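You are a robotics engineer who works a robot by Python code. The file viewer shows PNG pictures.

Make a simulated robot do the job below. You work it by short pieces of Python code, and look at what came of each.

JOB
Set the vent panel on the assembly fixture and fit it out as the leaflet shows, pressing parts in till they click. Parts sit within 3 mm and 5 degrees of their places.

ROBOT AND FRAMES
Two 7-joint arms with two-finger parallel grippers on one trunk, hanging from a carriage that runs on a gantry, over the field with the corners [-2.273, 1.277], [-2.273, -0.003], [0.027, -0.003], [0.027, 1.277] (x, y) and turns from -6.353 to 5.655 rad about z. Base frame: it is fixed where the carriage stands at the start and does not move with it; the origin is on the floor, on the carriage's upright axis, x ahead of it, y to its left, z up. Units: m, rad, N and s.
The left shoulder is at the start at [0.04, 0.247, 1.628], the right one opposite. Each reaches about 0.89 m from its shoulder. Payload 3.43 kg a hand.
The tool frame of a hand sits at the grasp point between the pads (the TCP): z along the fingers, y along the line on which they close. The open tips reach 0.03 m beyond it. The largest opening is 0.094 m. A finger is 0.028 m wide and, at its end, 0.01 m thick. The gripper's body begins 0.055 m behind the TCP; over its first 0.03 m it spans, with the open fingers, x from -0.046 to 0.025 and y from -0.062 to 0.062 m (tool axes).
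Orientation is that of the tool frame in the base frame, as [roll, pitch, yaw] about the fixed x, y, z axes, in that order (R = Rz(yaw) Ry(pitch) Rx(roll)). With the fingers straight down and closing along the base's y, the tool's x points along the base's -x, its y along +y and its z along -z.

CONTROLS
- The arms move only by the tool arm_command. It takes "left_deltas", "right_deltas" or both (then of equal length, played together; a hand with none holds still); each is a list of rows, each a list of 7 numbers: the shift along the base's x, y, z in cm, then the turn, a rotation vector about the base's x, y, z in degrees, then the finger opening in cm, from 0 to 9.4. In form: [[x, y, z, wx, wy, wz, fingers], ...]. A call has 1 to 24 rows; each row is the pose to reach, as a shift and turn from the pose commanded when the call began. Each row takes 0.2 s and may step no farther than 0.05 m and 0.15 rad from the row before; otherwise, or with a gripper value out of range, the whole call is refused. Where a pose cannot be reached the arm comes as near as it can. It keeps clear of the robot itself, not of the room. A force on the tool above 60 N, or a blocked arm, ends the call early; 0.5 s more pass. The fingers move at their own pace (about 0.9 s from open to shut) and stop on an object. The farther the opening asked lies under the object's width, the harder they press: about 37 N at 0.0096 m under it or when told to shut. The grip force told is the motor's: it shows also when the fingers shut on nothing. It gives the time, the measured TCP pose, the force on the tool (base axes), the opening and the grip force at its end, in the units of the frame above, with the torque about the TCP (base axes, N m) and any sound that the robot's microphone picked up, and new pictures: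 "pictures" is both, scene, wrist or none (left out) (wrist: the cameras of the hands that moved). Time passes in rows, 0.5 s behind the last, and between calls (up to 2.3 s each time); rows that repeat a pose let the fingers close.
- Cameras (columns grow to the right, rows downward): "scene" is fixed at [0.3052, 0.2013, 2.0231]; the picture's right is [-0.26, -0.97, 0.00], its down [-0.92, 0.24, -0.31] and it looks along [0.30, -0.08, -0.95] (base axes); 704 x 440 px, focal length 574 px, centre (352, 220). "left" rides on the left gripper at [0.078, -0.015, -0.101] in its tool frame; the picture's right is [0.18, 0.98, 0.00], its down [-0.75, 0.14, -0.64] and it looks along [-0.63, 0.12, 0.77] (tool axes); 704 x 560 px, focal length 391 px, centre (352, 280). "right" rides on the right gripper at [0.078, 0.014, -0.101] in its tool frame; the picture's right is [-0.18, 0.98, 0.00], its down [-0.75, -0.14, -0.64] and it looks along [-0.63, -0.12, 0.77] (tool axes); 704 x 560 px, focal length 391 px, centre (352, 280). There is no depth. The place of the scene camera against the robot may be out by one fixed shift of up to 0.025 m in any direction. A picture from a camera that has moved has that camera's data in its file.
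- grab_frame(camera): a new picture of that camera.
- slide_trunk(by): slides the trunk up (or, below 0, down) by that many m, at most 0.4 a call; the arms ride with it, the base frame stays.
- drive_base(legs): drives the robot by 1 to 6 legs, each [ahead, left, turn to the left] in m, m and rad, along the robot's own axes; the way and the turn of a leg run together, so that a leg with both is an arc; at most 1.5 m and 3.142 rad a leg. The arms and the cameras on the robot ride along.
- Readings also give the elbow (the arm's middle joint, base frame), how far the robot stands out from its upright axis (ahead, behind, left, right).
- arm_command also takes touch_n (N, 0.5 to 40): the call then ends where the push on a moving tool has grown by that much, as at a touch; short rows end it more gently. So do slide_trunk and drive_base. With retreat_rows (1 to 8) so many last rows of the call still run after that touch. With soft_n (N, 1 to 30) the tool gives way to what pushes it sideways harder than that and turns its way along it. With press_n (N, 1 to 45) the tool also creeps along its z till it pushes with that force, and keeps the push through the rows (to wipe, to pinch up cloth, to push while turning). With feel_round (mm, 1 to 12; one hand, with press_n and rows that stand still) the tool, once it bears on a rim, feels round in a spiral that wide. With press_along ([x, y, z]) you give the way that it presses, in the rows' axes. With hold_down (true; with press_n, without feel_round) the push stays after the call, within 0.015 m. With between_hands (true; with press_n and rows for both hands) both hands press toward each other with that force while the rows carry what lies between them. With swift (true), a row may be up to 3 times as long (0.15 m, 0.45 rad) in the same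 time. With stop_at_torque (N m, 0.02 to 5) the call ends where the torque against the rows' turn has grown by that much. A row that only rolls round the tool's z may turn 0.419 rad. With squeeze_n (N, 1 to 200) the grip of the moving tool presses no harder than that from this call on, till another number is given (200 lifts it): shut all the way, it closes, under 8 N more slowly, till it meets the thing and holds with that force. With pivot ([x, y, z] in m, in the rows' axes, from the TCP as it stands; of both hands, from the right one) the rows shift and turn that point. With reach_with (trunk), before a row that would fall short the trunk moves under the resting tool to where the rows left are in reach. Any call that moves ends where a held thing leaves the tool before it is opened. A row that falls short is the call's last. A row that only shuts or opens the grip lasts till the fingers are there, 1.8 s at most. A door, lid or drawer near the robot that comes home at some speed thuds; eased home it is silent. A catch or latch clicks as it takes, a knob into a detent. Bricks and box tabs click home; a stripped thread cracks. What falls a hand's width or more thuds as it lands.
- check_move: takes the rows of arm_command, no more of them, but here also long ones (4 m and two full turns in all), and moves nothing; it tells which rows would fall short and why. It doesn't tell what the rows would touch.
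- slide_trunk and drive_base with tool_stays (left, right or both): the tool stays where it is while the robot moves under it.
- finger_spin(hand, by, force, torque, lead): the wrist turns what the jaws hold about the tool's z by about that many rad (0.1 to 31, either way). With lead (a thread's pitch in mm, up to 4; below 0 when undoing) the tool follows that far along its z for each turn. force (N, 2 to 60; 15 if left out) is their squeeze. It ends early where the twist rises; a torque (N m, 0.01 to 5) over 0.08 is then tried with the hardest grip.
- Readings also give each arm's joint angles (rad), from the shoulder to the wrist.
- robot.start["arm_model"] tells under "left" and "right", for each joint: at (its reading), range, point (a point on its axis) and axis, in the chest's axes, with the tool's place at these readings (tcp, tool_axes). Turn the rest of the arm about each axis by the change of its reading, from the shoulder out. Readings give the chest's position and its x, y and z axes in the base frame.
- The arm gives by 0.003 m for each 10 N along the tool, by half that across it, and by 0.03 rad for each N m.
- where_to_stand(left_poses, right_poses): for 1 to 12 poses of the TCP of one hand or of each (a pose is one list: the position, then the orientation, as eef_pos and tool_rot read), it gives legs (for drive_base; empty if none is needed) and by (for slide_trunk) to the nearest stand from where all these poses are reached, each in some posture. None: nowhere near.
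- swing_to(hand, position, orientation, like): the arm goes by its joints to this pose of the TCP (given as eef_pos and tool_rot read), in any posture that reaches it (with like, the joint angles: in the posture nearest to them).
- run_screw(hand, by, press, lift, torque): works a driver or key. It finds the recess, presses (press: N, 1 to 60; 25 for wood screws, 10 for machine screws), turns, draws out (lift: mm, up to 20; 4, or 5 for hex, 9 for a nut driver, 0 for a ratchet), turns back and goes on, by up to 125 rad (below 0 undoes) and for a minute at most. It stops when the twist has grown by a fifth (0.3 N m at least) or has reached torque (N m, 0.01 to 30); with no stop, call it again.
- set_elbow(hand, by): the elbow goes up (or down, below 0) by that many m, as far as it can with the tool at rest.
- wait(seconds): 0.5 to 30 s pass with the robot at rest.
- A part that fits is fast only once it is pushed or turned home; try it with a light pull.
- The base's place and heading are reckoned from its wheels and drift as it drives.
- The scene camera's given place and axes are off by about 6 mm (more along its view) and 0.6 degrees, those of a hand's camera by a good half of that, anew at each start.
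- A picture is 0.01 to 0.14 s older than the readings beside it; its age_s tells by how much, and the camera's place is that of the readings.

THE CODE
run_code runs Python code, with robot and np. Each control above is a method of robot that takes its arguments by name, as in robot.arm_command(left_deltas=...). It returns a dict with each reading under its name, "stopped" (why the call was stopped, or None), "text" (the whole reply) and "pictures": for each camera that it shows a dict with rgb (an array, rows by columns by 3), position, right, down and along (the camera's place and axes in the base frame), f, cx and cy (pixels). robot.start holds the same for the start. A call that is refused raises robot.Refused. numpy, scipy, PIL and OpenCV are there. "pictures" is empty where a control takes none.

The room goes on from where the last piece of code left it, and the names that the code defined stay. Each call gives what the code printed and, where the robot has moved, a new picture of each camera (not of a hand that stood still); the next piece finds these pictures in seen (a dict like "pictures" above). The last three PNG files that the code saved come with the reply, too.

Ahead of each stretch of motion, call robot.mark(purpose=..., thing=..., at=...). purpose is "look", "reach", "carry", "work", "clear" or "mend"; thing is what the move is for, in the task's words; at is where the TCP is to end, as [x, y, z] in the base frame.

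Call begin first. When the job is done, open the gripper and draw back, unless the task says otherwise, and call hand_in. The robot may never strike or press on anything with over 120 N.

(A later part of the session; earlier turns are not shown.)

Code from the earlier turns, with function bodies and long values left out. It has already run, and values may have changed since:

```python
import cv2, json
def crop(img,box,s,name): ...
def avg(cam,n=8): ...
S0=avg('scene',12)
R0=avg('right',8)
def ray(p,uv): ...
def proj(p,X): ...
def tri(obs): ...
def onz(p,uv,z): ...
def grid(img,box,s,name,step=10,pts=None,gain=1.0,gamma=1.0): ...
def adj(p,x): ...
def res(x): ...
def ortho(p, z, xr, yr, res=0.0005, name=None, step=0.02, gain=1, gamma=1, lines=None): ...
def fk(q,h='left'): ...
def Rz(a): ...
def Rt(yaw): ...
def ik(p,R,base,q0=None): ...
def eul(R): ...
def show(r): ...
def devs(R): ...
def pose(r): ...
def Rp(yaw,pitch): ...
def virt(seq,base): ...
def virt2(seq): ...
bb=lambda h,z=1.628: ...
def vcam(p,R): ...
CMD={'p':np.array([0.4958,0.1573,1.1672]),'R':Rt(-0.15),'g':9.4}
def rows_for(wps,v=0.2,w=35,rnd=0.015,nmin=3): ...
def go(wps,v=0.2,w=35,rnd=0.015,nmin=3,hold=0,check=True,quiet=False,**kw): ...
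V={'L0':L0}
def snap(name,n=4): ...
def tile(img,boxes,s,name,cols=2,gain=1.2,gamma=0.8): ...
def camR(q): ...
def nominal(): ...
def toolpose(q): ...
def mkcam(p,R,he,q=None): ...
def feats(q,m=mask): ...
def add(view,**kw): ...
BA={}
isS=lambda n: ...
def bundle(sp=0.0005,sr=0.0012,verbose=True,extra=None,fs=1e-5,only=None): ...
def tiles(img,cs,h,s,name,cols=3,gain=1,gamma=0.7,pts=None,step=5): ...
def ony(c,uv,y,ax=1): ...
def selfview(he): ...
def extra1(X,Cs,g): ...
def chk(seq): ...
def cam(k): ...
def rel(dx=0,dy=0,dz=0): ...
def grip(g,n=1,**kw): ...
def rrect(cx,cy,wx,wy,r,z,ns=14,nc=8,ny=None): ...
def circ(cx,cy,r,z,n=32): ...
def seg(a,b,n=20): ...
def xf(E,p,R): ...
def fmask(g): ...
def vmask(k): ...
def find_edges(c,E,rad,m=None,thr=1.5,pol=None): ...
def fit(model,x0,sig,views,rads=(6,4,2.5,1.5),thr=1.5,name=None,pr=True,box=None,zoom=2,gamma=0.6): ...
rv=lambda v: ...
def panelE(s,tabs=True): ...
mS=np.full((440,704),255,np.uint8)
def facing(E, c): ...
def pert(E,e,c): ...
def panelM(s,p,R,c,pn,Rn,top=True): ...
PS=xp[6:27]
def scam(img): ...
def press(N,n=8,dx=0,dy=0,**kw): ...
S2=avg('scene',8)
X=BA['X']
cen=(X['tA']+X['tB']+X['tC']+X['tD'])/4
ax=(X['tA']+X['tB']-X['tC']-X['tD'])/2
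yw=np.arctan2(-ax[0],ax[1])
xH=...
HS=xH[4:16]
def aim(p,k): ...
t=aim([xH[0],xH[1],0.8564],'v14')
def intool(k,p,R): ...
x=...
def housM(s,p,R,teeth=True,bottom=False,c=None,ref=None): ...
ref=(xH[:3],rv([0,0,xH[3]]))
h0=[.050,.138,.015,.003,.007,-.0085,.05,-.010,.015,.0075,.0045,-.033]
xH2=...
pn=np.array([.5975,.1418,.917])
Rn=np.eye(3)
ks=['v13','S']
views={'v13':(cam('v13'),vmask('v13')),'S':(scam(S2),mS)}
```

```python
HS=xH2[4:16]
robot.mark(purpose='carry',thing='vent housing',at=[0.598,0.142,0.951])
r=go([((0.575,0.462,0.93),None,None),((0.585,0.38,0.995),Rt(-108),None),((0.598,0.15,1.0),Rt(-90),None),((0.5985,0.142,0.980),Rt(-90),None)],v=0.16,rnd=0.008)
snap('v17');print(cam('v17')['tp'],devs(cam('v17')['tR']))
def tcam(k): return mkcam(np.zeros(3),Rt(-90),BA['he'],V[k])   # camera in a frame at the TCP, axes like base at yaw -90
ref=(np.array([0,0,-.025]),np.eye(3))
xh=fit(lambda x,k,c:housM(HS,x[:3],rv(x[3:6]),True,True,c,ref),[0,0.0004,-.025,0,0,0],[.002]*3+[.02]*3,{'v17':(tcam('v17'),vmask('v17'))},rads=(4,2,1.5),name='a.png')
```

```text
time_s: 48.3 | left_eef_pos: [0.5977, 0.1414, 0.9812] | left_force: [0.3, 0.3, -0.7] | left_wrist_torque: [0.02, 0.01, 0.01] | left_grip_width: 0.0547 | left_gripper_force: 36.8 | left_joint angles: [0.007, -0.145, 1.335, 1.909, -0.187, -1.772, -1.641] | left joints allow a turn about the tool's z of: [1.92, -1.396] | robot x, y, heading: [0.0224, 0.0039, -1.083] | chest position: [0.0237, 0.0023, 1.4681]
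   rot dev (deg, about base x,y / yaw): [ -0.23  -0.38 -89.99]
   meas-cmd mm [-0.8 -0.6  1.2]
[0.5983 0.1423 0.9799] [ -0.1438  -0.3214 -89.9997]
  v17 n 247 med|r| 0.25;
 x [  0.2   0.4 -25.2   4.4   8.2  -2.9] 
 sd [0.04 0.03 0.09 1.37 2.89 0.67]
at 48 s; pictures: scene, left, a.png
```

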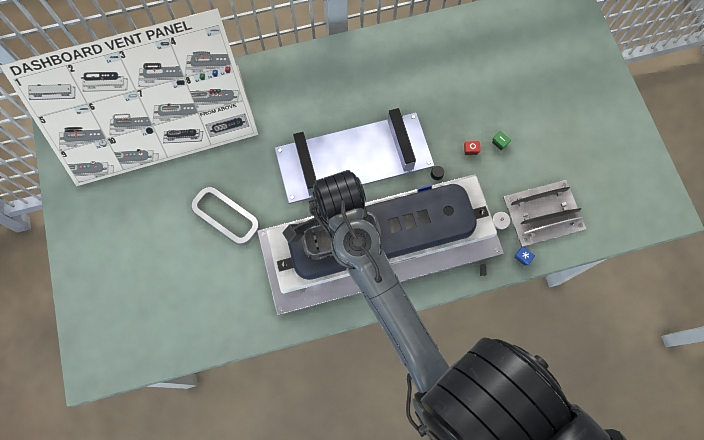

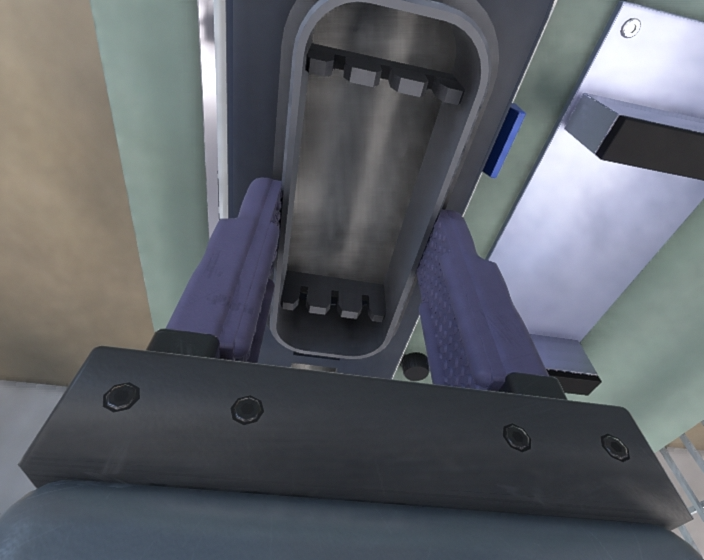

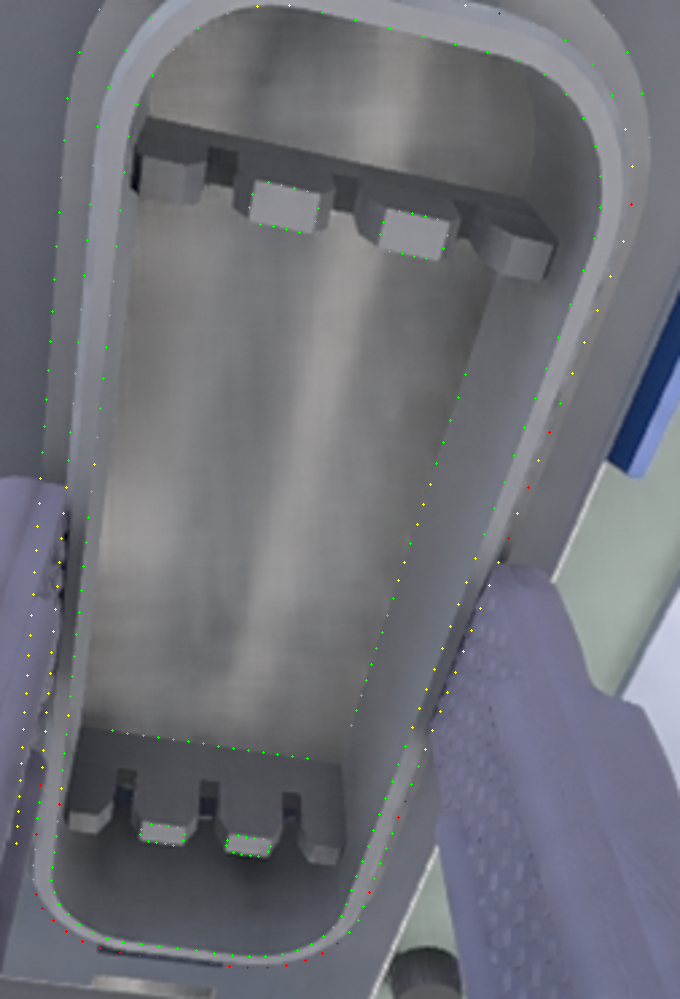

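```python
def hide(m,c,P,grow=3):
    m=m.copy();k=np.zeros_like(m);cv2.fillConvexPoly(k,cv2.convexHull(proj(c,P).round().astype(np.int32)),255)
    if grow:k=cv2.dilate(k,np.ones((2*grow+1,)*2,np.uint8))
    m[k>0]=0;return m
m=hide(vmask('v17'),tcam('v17'),housM(HS,xh[:3],rv(xh[3:]))[:,:3],1)
ks=['v17','v13','S'];views={'v17':(cam('v17'),m),'v13':(cam('v13'),vmask('v13')),'S':(scam(S2),mS)}
xP=fit(lambda x,k,c:pert(panelM(PS,x[:3],rv(x[3:6]),c,pn,Rn,k!='S'),x[6+6*ks.index(k):12+6*ks.index(k)],c),[.5985,.1416,.9152]+[0]*21,[.003]*3+[.002,.002,.01]+([.0005]*3+[.0012]*3)*3,views,rads=(6,4,2.5,1.5))
x=fit(lambda x,k,c:panelM(PS,x[:3],rv(x[3:6]),c,pn,Rn,True),[.5985,.1416,.9152,0,0,0],[.002]*3+[.002,.002,.005],{'v17':(cam('v17'),m)},rads=(4,2.5,1.5),name='a.png')
c=cam('v17');B=c['tR']@Rt(-90).T;print('housing bottom centre',c['tp']+B@(xh[:3]+rv(xh[3:])@[0,0,-.032]))
```

```text
v17 n 52 med|r| 0.16;  v13 n 180 med|r| 0.1;  S n 464 med|r| 0.27;
 x [598.6 142.1 915.5   3.7   1.1  -1.3  -0.2   0.5   1.1   1.2  -0.1  -1.    0.5  -0.5  -1.3   0.5   1.1  -0.6  -0.3  -0.1   0.1  -0.8   0.9   1.3] 
 sd [0.36 0.43 0.35 1.27 1.53 0.91 0.36 0.42 0.36 1.03 1.14 0.91 0.36 0.41 0.35 1.01 1.08 0.87 0.47 0.47 0.46 0.56 0.51 0.88]
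  v17 n 50 med|r| 0.07;
 x [598.2 143.9 916.8   1.1  -0.1  -4.4] 
 sd [0.07 0.47 0.16 1.83 1.99 1.08]
housing bottom centre [0.5986 0.1427 0.9228]
at 48 s; pictures: a.png
```

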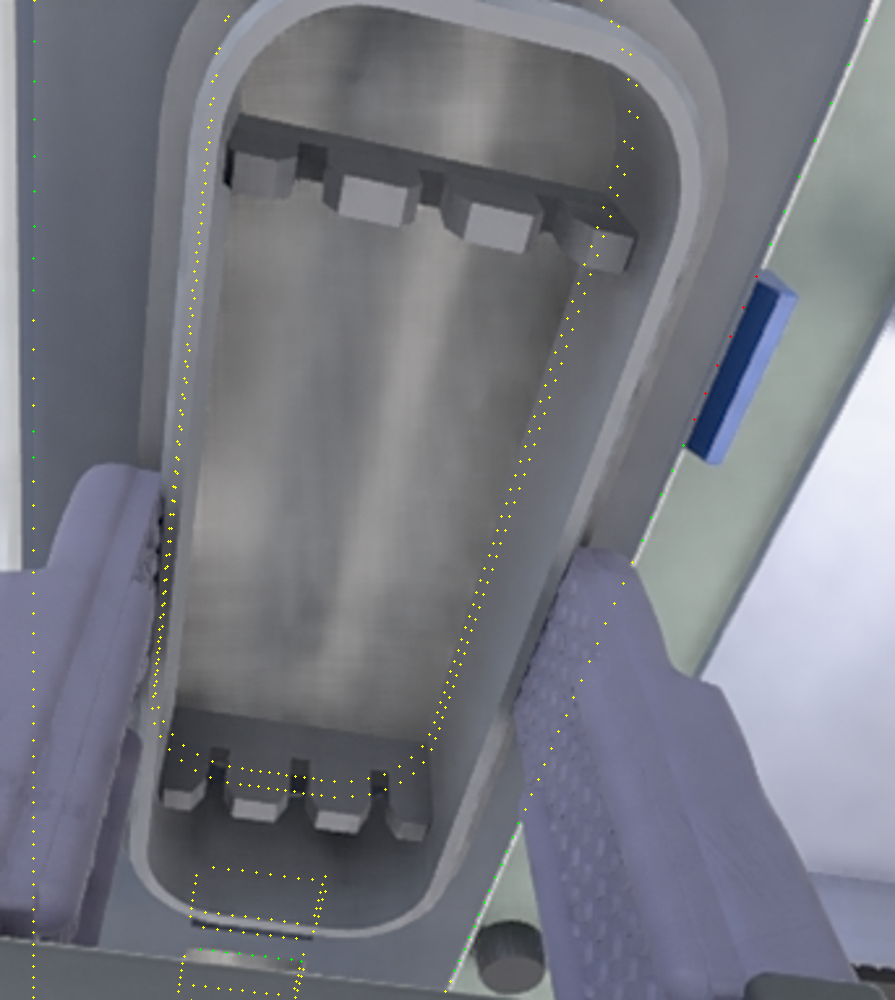

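```python
r=go([(rel(-0.2,0.6,-4),Rt(-90.05),None),(rel(-0.2,0.6,-29),None,None)],v=0.015,rnd=0,touch_n=5)
snap('v18');print(cam('v18')['tp'],devs(cam('v18')['tR']))
```

```text
time_s: 51.5 | left_eef_pos: [0.5975, 0.142, 0.9519] | left_force: [-0.5, -0.8, -1.3] | left_wrist_torque: [0.3, 0.12, -0.02] | left_grip_width: 0.0547 | left_gripper_force: 36.6 | left_joint angles: [-0.01, -0.147, 1.326, 1.84, -0.188, -1.696, -1.627] | left joints allow a turn about the tool's z of: [2.094, -5.585] | robot x, y, heading: [0.0224, 0.0039, -1.083] | chest position: [0.0236, 0.0022, 1.4681] | heard: snap | stopped in row 12 (left hand): the force on the tool changed by as much as was asked; the commanded pose now lies on the row's line, as far along as the tool got
   rot dev (deg, about base x,y / yaw): [  0.    -0.09 -89.93]
   STOPPED: stopped in row 12 (left hand): the force on the tool changed by as much as was asked; the commanded pose now lies on the row's line, as far along as the tool got
[0.5976 0.1424 0.9515] [ -0.0748  -0.1351 -89.9209]
at 52 s; pictures: scene, left
```

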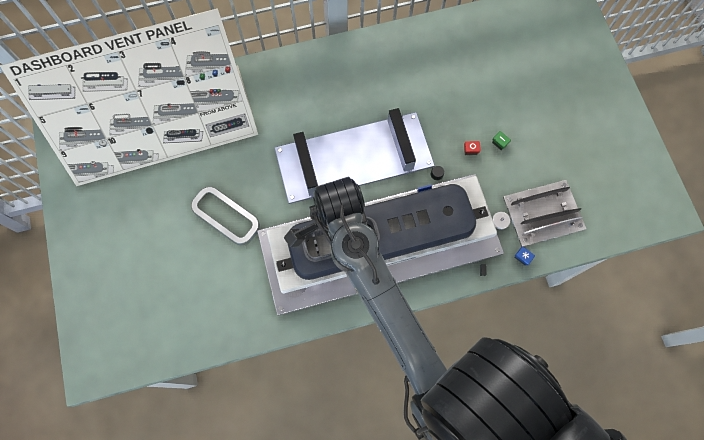

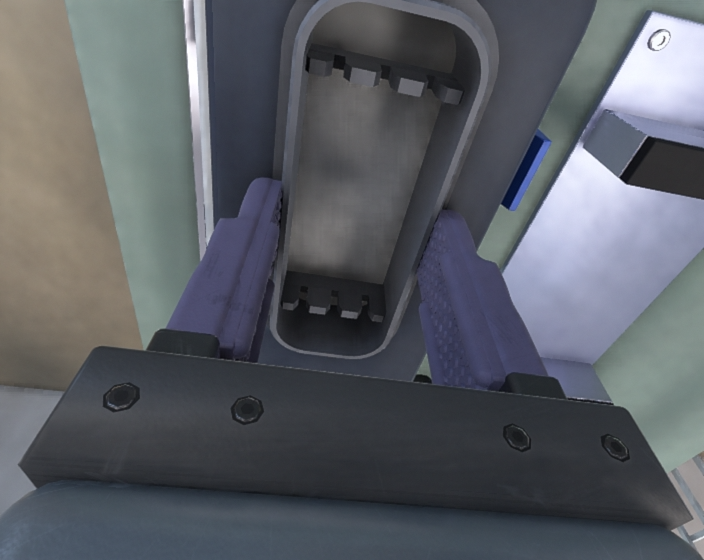

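```python
def zrows(zs,**kw):
    r=robot.arm_command(left_deltas=[[0,0,z/10,0,0,0,CMD['g']] for z in zs],**kw);show(r)
    CMD['p']=pose(r)[0] if r['stopped'] else CMD['p']+[0,0,zs[-1]/1000]
    return r
robot.mark(purpose='work',thing='vent housing',at=[0.598,0.142,0.951])
r=zrows([-2,-4,-4])
r=zrows([-1.5,1,2,2])
snap('v19');print(cam('v19')['tp'],devs(cam('v19')['tR']))
```

```text
time_s: 52.2 | left_eef_pos: [0.5977, 0.142, 0.9519] | left_force: [-6.2, -3.0, 12.8] | left_wrist_torque: [0.05, 0.11, 0.15] | left_grip_width: 0.0547 | left_gripper_force: 36.9 | left_joint angles: [-0.01, -0.145, 1.326, 1.838, -0.188, -1.696, -1.627] | left joints allow a turn about the tool's z of: [2.094, -5.585] | robot x, y, heading: [0.0223, 0.0039, -1.083] | chest position: [0.0236, 0.0021, 1.4683]
   rot dev (deg, about base x,y / yaw): [  0.    -0.09 -89.99]
time_s: 53.2 | left_eef_pos: [0.5985, 0.1428, 0.9524] | left_force: [-2.9, -0.9, 5.5] | left_wrist_torque: [-0.07, -0.02, 0.07] | left_grip_width: 0.0547 | left_gripper_force: 37.1 | left_joint angles: [-0.01, -0.145, 1.325, 1.838, -0.188, -1.696, -1.625] | left joints allow a turn about the tool's z of: [2.094, -5.585] | robot x, y, heading: [0.0224, 0.0039, -1.083] | chest position: [0.0237, 0.0024, 1.468]
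   rot dev (deg, about base x,y / yaw): [  0.    -0.09 -89.99]
[0.5983 0.1428 0.9521] [ -0.0504  -0.0961 -90.0248]
at 53 s; pictures: scene
```

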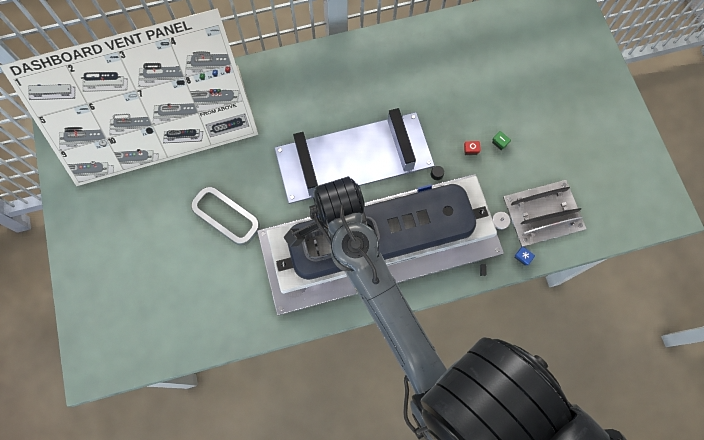

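```python
r=zrows([2,3.6,3.6,3.6])
snap('v20');print(cam('v20')['tp'],devs(cam('v20')['tR']))
def diffim(a,b,name,box=(130,0,620,390)):
    g=lambda k:255*(np.clip(V[k]['rgb'].mean(2),0,255)/255)**0.6
    A,B=g(a),g(b);B=B*A.mean()/B.mean();crop(np.clip((np.stack([A,B,B],-1)-60)*1.6,0,255),box,2.5,name)
diffim('v19','v20','a.png')
```

```text
time_s: 54.0 | left_eef_pos: [0.5984, 0.1428, 0.9525] | left_force: [0.4, -3.3, -2.8] | left_mean force: [0.59, -2.34, -2.3] | left_wrist_torque: [-0.12, 0.02, 0.08] | left_grip_width: 0.0547 | left_gripper_force: 37.5 | left_joint angles: [-0.01, -0.145, 1.326, 1.84, -0.19, -1.695, -1.627] | left joints allow a turn about the tool's z of: [2.094, -5.585] | robot x, y, heading: [0.0224, 0.0039, -1.083] | chest position: [0.0236, 0.002, 1.4681]
   rot dev (deg, about base x,y / yaw): [  0.    -0.21 -89.99]
[0.5985 0.1426 0.9522] [ -0.0811  -0.198  -90.0176]
at 54 s; pictures: scene, a.png
```

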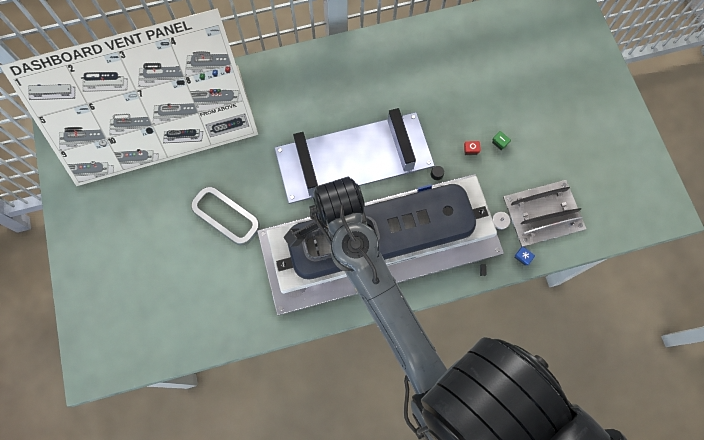

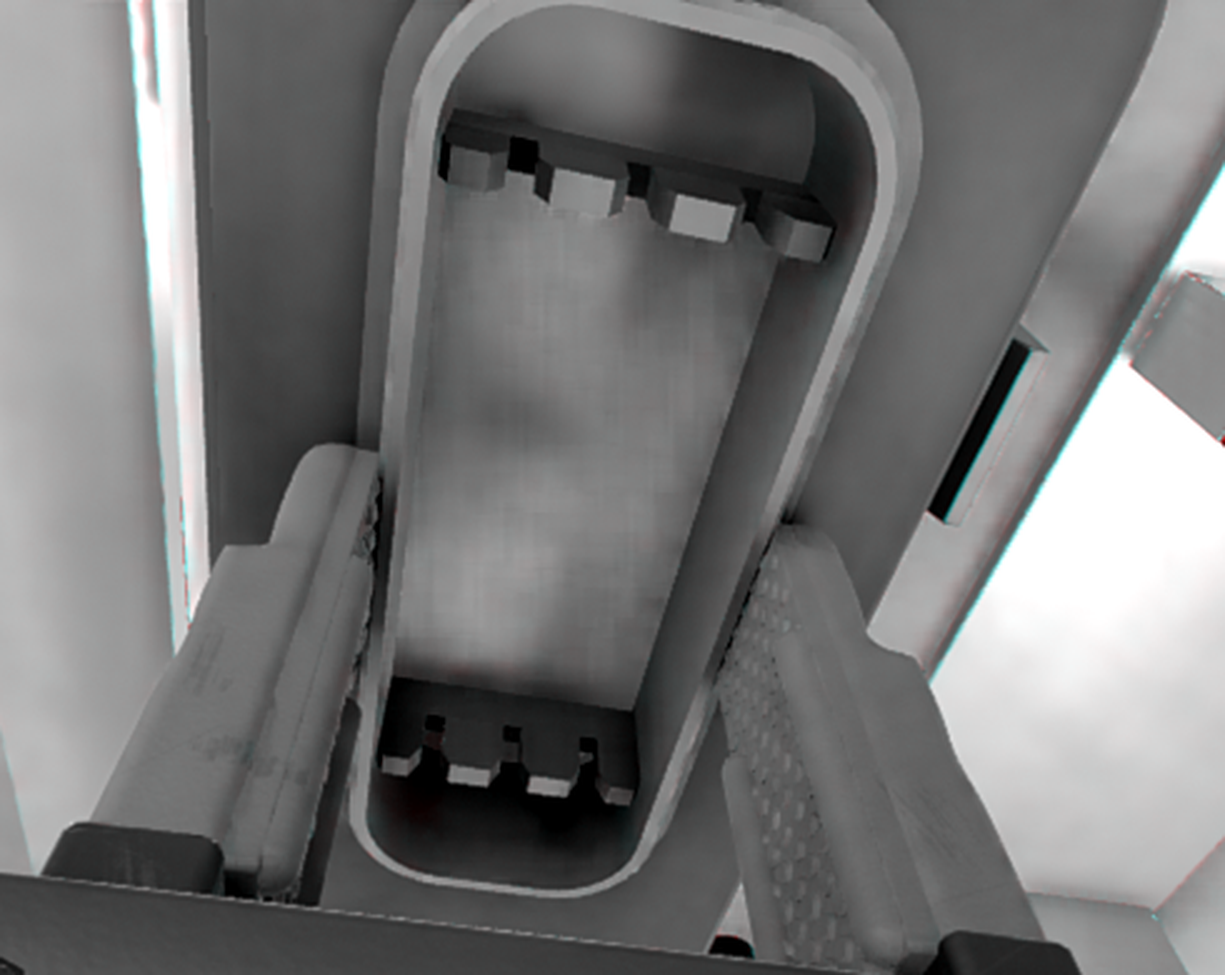

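```python
robot.mark(purpose='clear',thing='vent housing',at=[0.598,0.142,0.99])
grip(6.8)
snap('v21')
robot.mark(purpose='reach',thing='silver vane',at=[0.53,-0.31,0.86])
r=go([((0.598,0.14,0.992),None,None),((0.545,-0.19,0.992),None,5),((0.535,-0.285,0.945),None,4.0)],v=0.2,rnd=0.008)
snap('v22');print(cam('v22')['tp'],devs(cam('v22')['tR']))
grid(V['v22']['rgb'],(130,0,620,390),3,'a.png',gamma=0.8,step=20)
```

```text
time_s: 54.9 | left_eef_pos: [0.5981, 0.1428, 0.9536] | left_force: [0.0, -0.2, 0.4] | left_mean force: [0.25, -0.89, -1.08] | left_wrist_torque: [-0.02, -0.02, -0.01] | left_grip_width: 0.0678 | left_gripper_force: 0.1 | left_joint angles: [-0.009, -0.145, 1.33, 1.843, -0.19, -1.698, -1.628] | left joints allow a turn about the tool's z of: [2.094, -5.585] | robot x, y, heading: [0.0224, 0.0039, -1.083] | chest position: [0.0237, 0.0023, 1.4681]
   rot dev (deg, about base x,y / yaw): [  0.    -0.21 -89.99]
time_s: 58.1 | left_eef_pos: [0.537, -0.2829, 0.9436] | left_force: [0.9, 0.7, 0.2] | left_wrist_torque: [-0.01, -0.03, 0.0] | left_grip_width: 0.0398 | left_gripper_force: 0.2 | left_joint angles: [0.197, 0.033, 0.175, 1.435, -0.094, -1.639, -0.567] | left joints allow a turn about the tool's z of: [3.665, -4.887] | robot x, y, heading: [0.0224, 0.0039, -1.083] | chest position: [0.0236, 0.0023, 1.4681]
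   rot dev (deg, about base x,y / yaw): [  0.29  -0.09 -89.87]
   meas-cmd mm [ 2.   2.1 -1.4]
[ 0.5365 -0.2836  0.9434] [  0.3103  -0.1214 -89.8176]
at 58 s; pictures: scene, left, a.png
```

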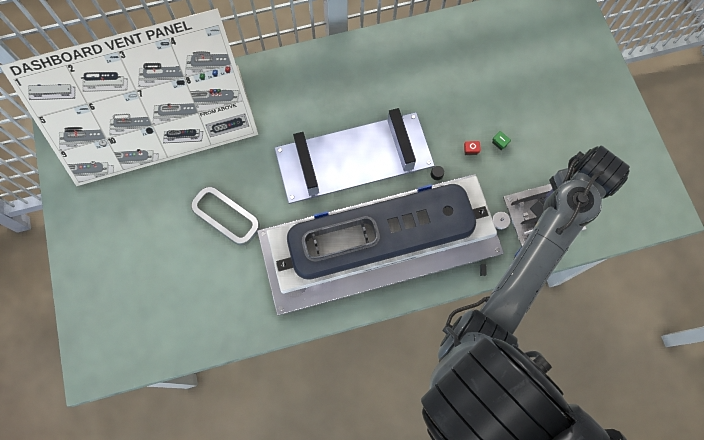

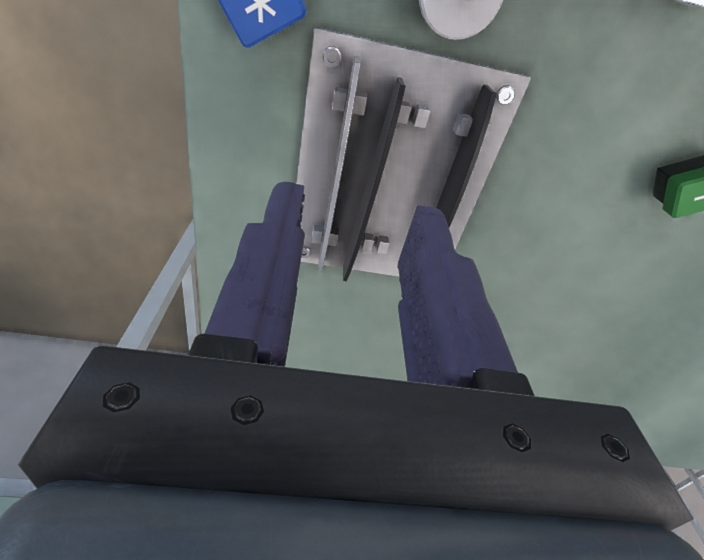

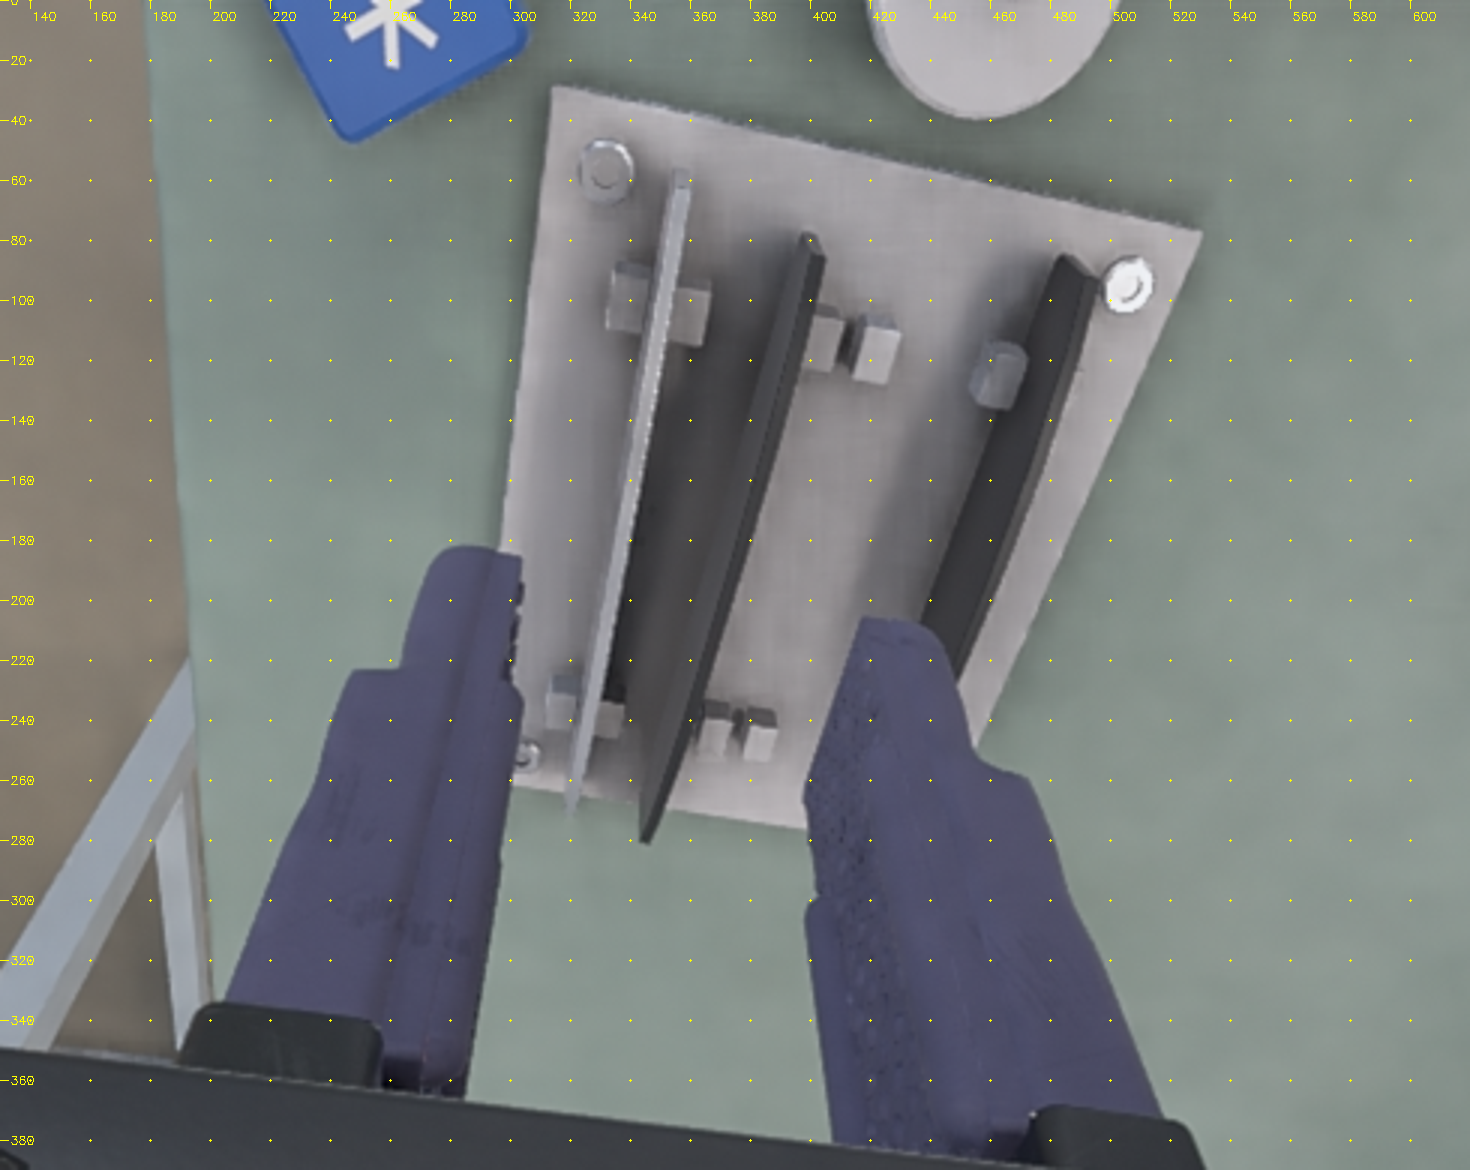

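```python
grid(V['v22']['rgb'],(300,40,520,170),7,'a.png',gamma=0.6)
grid(V['v22']['rgb'],(290,160,470,290),7,'b.png',gamma=0.6)
S3=avg('scene',2)
grid(S0['rgb'],(498,175,593,252),14,'c.png',gamma=0.6,step=5)
```

```text
at 58 s; pictures: a.png, b.png, c.png
```

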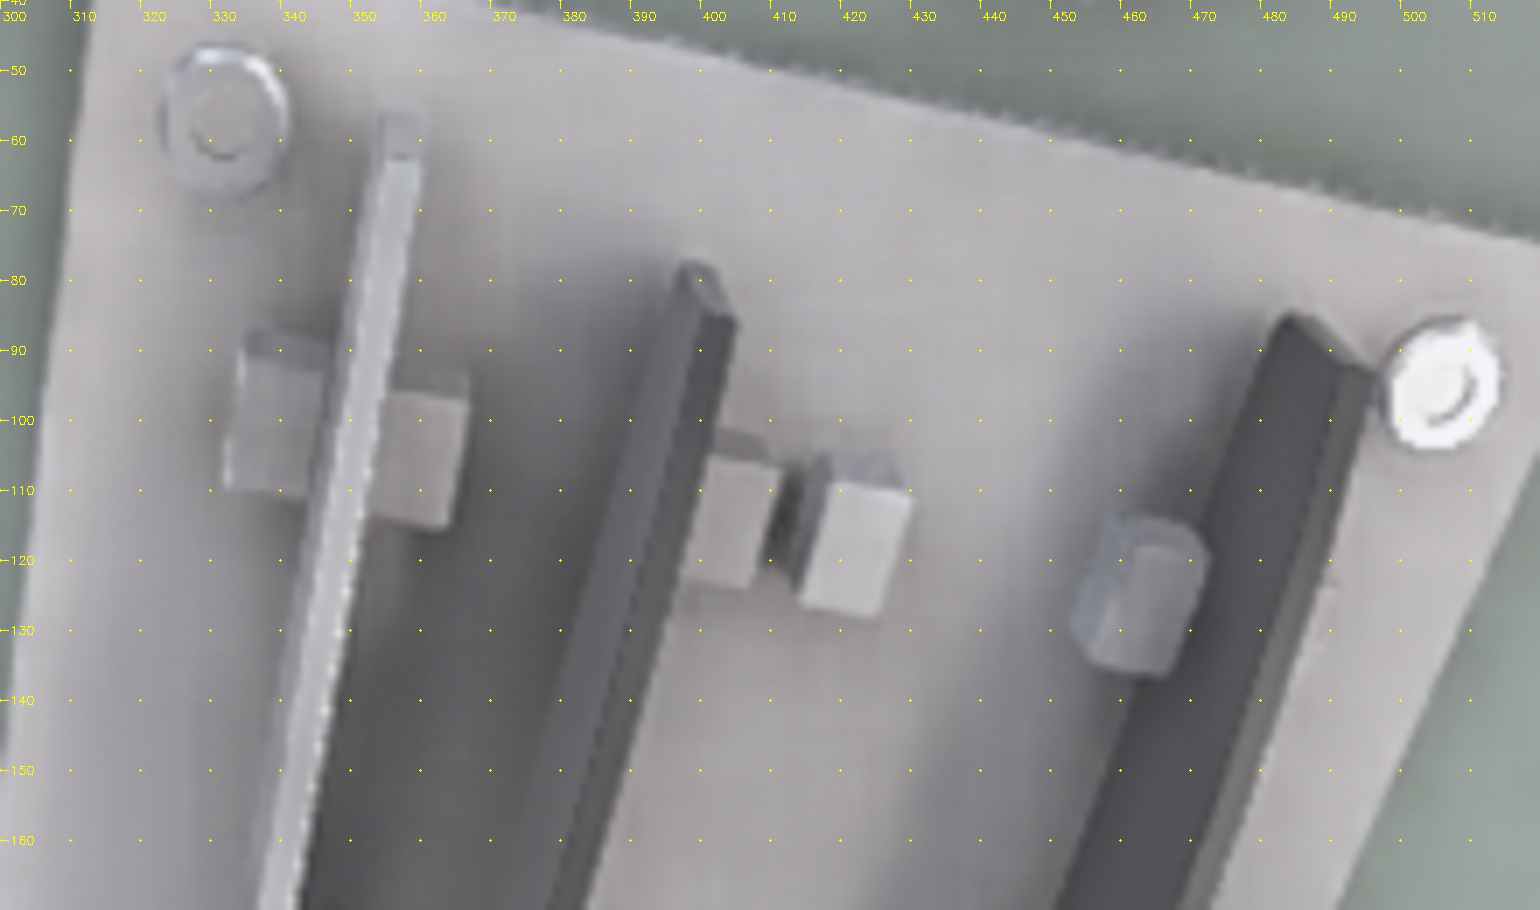

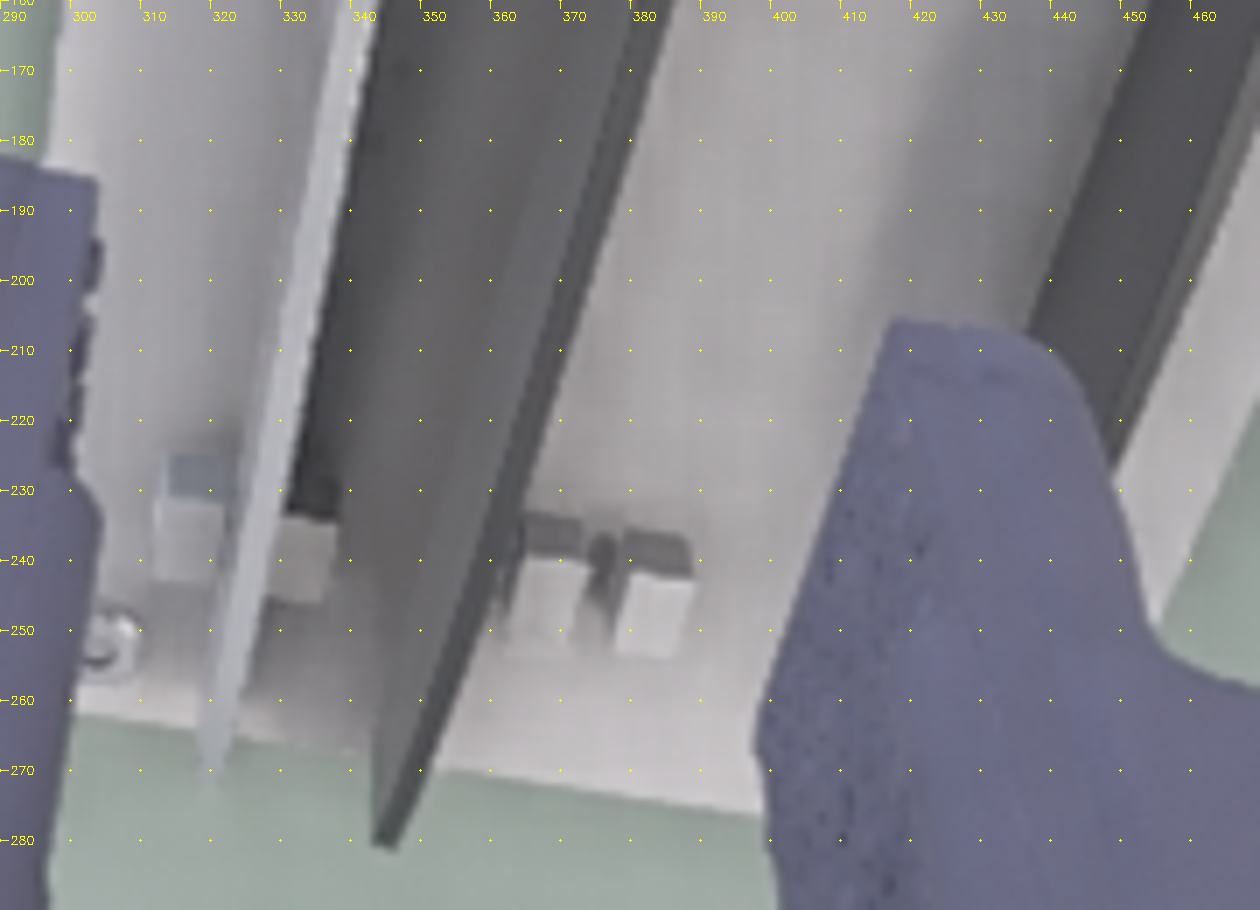

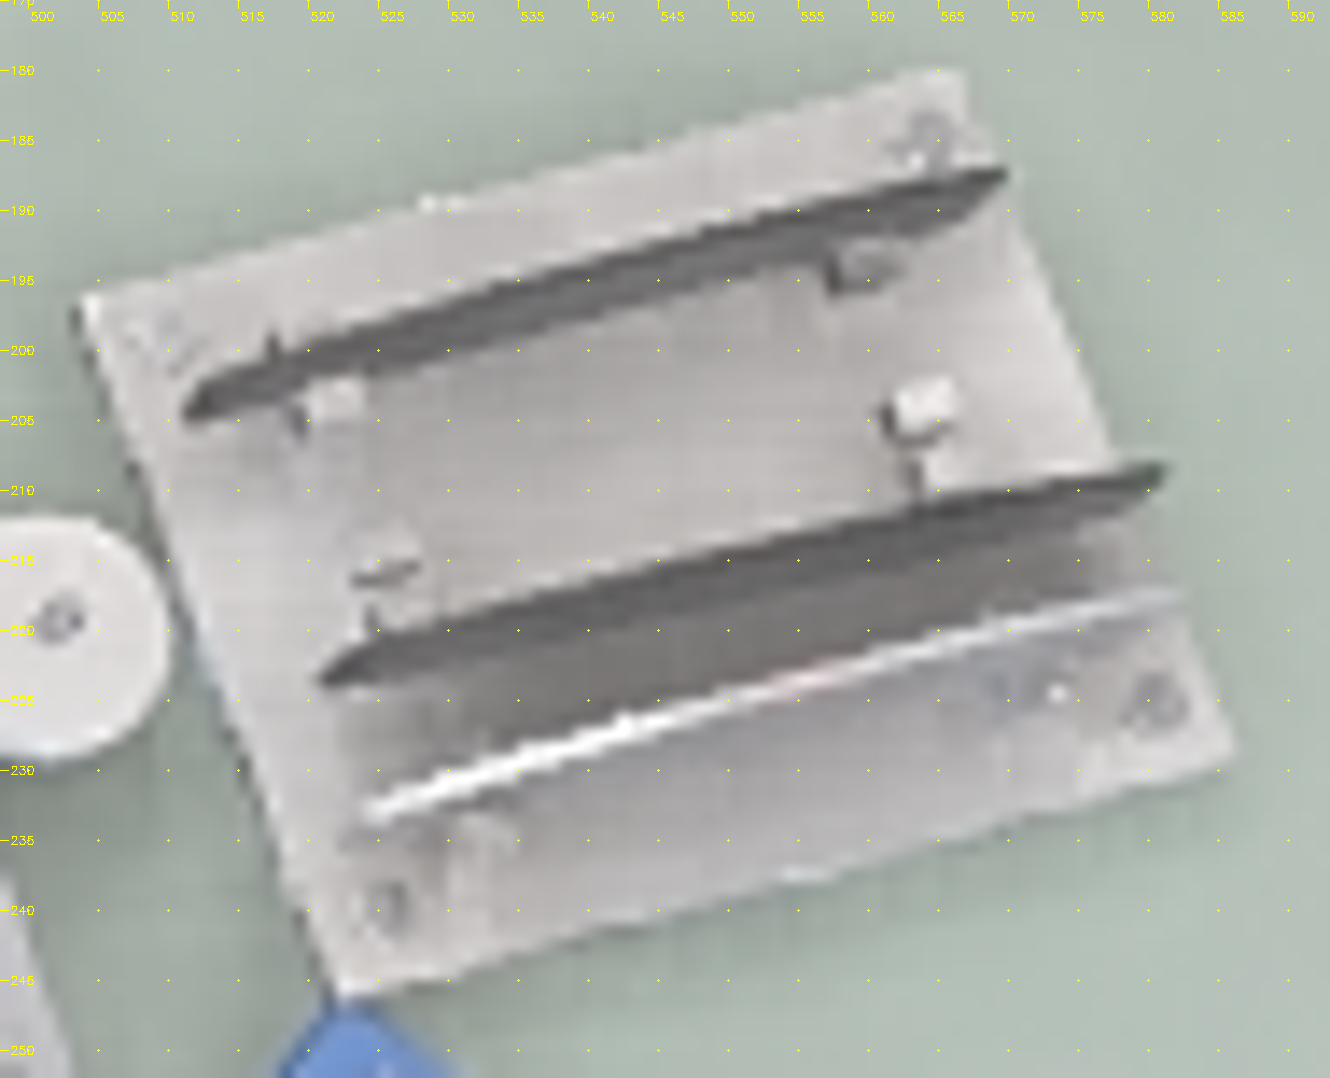

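```python
add('v22',rackcorner=(314,28.6),rackFL=(531,77),rackscrew=(332,57.5),postMF=(383.3,247.7),mvfar=(345,281),mvnb=(399,77.5),blue=(260.3,2.5))
add('S',rackFL=(503.8,196.3),postMF=(564.2,203.8),mvfar=(581.2,208.7),mvnb=(521,223.5))
bundle(extra=extra1,only=['v22'])
c=cam('v22');zb=BA['X']['rackcorner'][2]
for n,uv in dict(s_nb=(357.2,56.5),m_nb=(399,77.5),f_nb=(484.5,85),f_b=(437,206),m_fb=(343,268)).items():print(n,onz(c,uv,zb))
for n,uv in dict(s_nt=(357.3,63),s_ft=(319.5,273),m_nt=(402.7,85.3),m_ft=(345,281),f_nt=(494.3,92.5)).items():print(n,onz(c,uv,zb+0.012),onz(c,uv,zb+0.016))
grid(R0['rgb'],(560,190,660,290),11,'a.png',gamma=0.9,step=5)
```

```text
prior 23.5 / 76 he [ 0.1 -1.2  5.4 -0.7  0.9 -4.6  0. ] sd [0.5 0.2 0.5 0.9 1.5 1.2 0. ] drift [ 0.7 -0.8  1.1] S [ -5.7   3.8 -16.5   0.3  10.9  -9.2]
L0 [ 0.1  0.2  0.1  0.3 -0.6  0.4] n 24 med 0.1
v1 [-0.2 -0.2 -0.3 -0.8  0.6 -0.2] n 24 med 0.14
v2 [ 0.  -0.   0.2  0.1 -0.3  0.5] n 23 med 0.11
v3 [-0.2  0.5 -0.3  0.9  0.7  0.3] n 26 med 0.12
v4 [ 0.1 -0.5  0.2 -0.4 -0.3 -0.5] n 38 med 0.1
v5 [-0.   0.1  0.1  0.  -0.  -0. ] n 30 med 0.11
v6 [ 0.1  0.1 -0.1  0.1 -0.   0.1] n 2 med 0.12
v14 [-0.  -0.  -0.   0.   0.  -0.1] n 6 med 0.04
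v22 [-0.  -0.2  0.2 -0.1 -0.1 -0.1] n 7 med 0.05
blue         [ 0.4845 -0.2294  0.8295] {'R0': 0.3, 'S': 0.6, 'v22': 0.2}
rackcorner   [ 0.5077 -0.2377  0.8059] {'R0': 0.5, 'S': 0.2, 'v22': 0.2}
rackscrew    [ 0.5186 -0.2483  0.8083] {'R0': 0.1, 'S': 0.6, 'v22': 0.1}
rackFL       [ 0.6251 -0.237   0.8081] {'v22': 0.1, 'S': 0.4}
postMF       [ 0.5742 -0.3606  0.8077] {'v22': 0.0, 'S': 0.0}
mvfar        [ 0.551  -0.3865  0.8198] {'v22': 0.0, 'S': 0.1}
mvnb         [ 0.5543 -0.2492  0.8164] {'v22': 0.0, 'S': 0.2}
s_nb [ 0.5316 -0.2457  0.8059]
m_nb [ 0.5558 -0.2512  0.8059]
f_nb [ 0.6029 -0.2458  0.8059]
f_b [ 0.6018 -0.322   0.8059]
m_fb [ 0.5492 -0.3857  0.8059]
s_nt [ 0.5316 -0.2465  0.8179] [ 0.5314 -0.2458  0.8219]
s_ft [ 0.5318 -0.3842  0.8179] [ 0.5316 -0.381   0.8219]
m_nt [ 0.5569 -0.2521  0.8179] [ 0.5562 -0.2513  0.8219]
m_ft [ 0.5513 -0.3881  0.8179] [ 0.5508 -0.3849  0.8219]
f_nt [ 0.6052 -0.2462  0.8179] [ 0.6037 -0.2455  0.8219]
at 58 s; pictures: a.png
```

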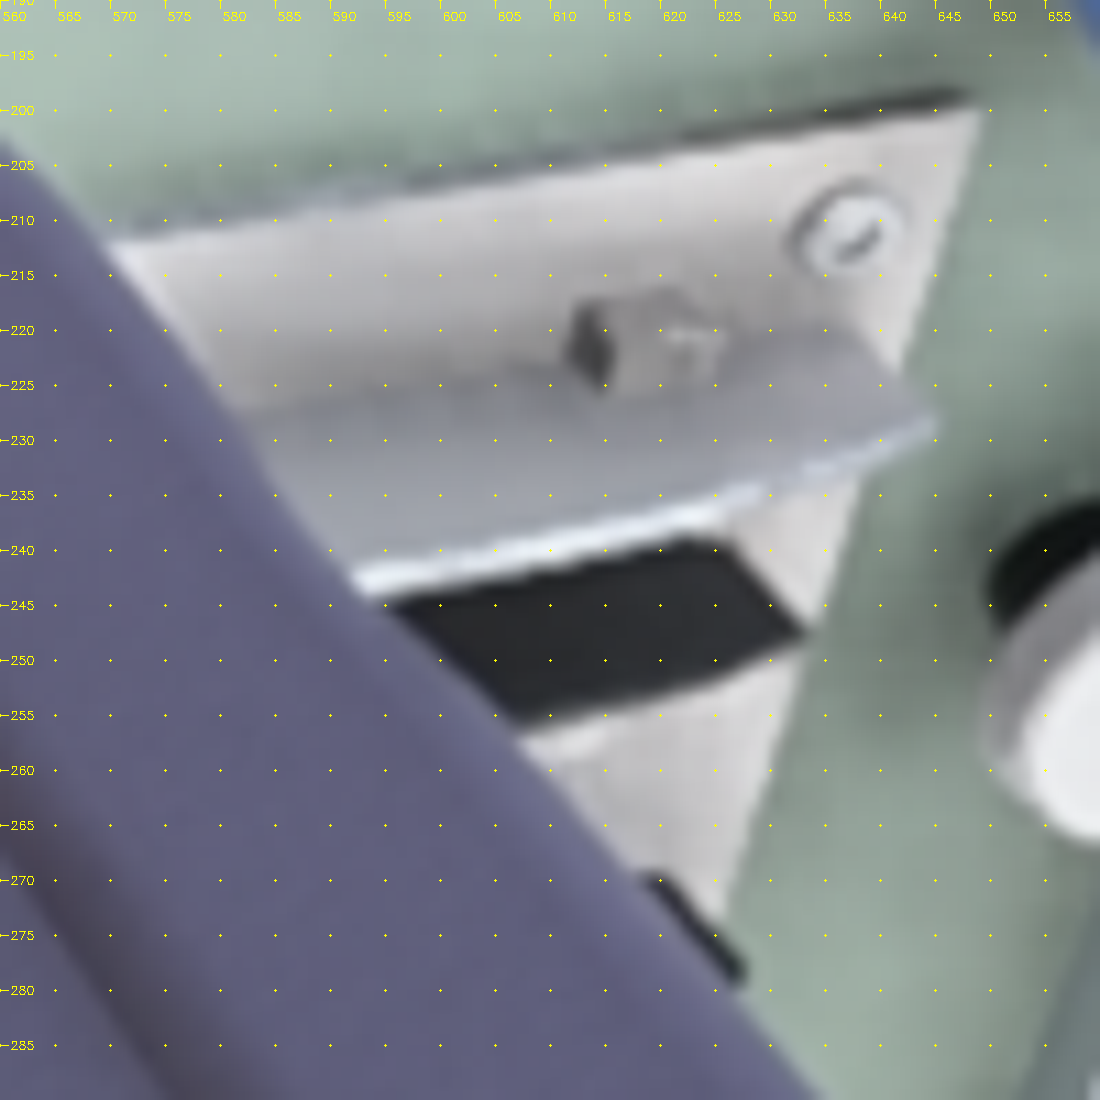

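```python
Rc=BA['C']['R0']
for uv,x in [((592,242.5),.5316),((620,237),.5316),((645,228.5),.5316),((585,227),.530),((636,219.5),.530),((633.5,247.5),.557),((606,257),.555),((626,239),.5543),((627.5,279),.604),((620,269.3),.6015),((649,200),.5077)]:print(uv,ony(Rc,uv,x,0))
c=cam('v22')
for uv,x in [((482,85),.6015),((491.5,92),.6015),((479.5,135),.6015),((467.5,170),.6015),((454,206),.6015),((437,206),.6015),((450.5,170),.6015)]:print(uv,ony(c,uv,x,0))
```

```text
(592, 242.5) [ 0.5316 -0.3047  0.835 ]
(620, 237) [ 0.5316 -0.2751  0.8326]
(645, 228.5) [ 0.5316 -0.2455  0.8244]
(585, 227) [ 0.53   -0.3003  0.8076]
(636, 219.5) [ 0.53   -0.2465  0.808 ]
(633.5, 247.5) [ 0.557  -0.2503  0.8233]
(606, 257) [ 0.555  -0.2855  0.8351]
(626, 239) [ 0.5543 -0.252   0.8096]
(627.5, 279) [ 0.604  -0.2459  0.8243]
(620, 269.3) [ 0.6015 -0.247   0.8084]
(649, 200) [ 0.5077 -0.2383  0.8066]
(482, 85) [ 0.6015 -0.246   0.8061]
(491.5, 92) [ 0.6015 -0.2452  0.8236]
(479.5, 135) [ 0.6015 -0.2651  0.8304]
(467.5, 170) [ 0.6015 -0.2838  0.8332]
(454, 206) [ 0.6015 -0.3058  0.8348]
(437, 206) [ 0.6015 -0.3216  0.8067]
(450.5, 170) [ 0.6015 -0.2958  0.8067]
at 58 s; pictures: none, as the robot has not moved
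```

```python
t=aim([0.5308,-0.3123,0.872],'v22')
r=go([(t+[0,0,0.025],Rt(-90.1),1.4),(t,None,1.1)],v=0.08,rnd=0.006)
snap('v23');c=cam('v23');print(c['tp'],devs(c['tR']))
# vane frame: origin bottom centre; s: L, thickness, end height, mid height
def vaneM(s,p,R,c,ref,ends=True):
    L,th,he,hm=s;u=np.linspace(-.98,.98,50);z=hm-(hm-he)*u**2;dz=-2*(hm-he)*u/(L/2)
    T=np.c_[0*u,0*u+1,dz];T/=np.linalg.norm(T,axis=1)[:,None]
    cl=ref[1].T@(c['position']-ref[0]);sd=np.sign(cl[0])
    E=[np.c_[0*u+a*th/2,u*L/2,z,T] for a in(-1,1)]+[seg((sd*th/2,-L/2,0),(sd*th/2,L/2,0),40)]
    if ends:E+=[seg((-th/4,-L/2,he),(th/4,-L/2,he),3),seg((sd*th/2,-L/2,0),(sd*th/2,-L/2,he),6),seg((-th/4,L/2,0),(th/4,L/2,0),3),seg((-th/4,L/2,he),(th/4,L/2,he),3),seg((-sd*th/2,L/2,0),(-sd*th/2,L/2,he),4)]
    return xf(np.vstack(E),p,R)
VS=[.1335,.003,.017,.0285]
pts=np.vstack([vaneM(VS,np.array(p),Rz(a),c,(np.array(p),np.eye(3)))[::3,:3] for p,a in[((.5316,-.3123,.8065),0),((.5528,-.3175,.8065),-2.7)]])
grid(c['rgb'],(270,0,560,380),3.2,'a.png',gamma=0.8,step=20,pts=proj(c,pts))
```

```text
time_s: 60.2 | left_eef_pos: [0.5285, -0.3124, 0.8727] | left_force: [0.3, -1.0, 0.7] | left_wrist_torque: [0.04, 0.02, -0.03] | left_grip_width: 0.0162 | left_gripper_force: 0.0 | left_joint angles: [0.288, 0.045, 0.103, 1.119, -0.068, -1.405, -0.529] | left joints allow a turn about the tool's z of: [5.061, -6.109] | robot x, y, heading: [0.0224, 0.0039, -1.083] | chest position: [0.0237, 0.0023, 1.4681]
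   rot dev (deg, about base x,y / yaw): [ -0.06  -0.38 -89.7 ]
   meas-cmd mm [-0.8  1.2 -0.7]
[ 0.529  -0.3131  0.8726] [ -0.0851  -0.3523 -89.7978]
at 60 s; pictures: scene, left, a.png
```

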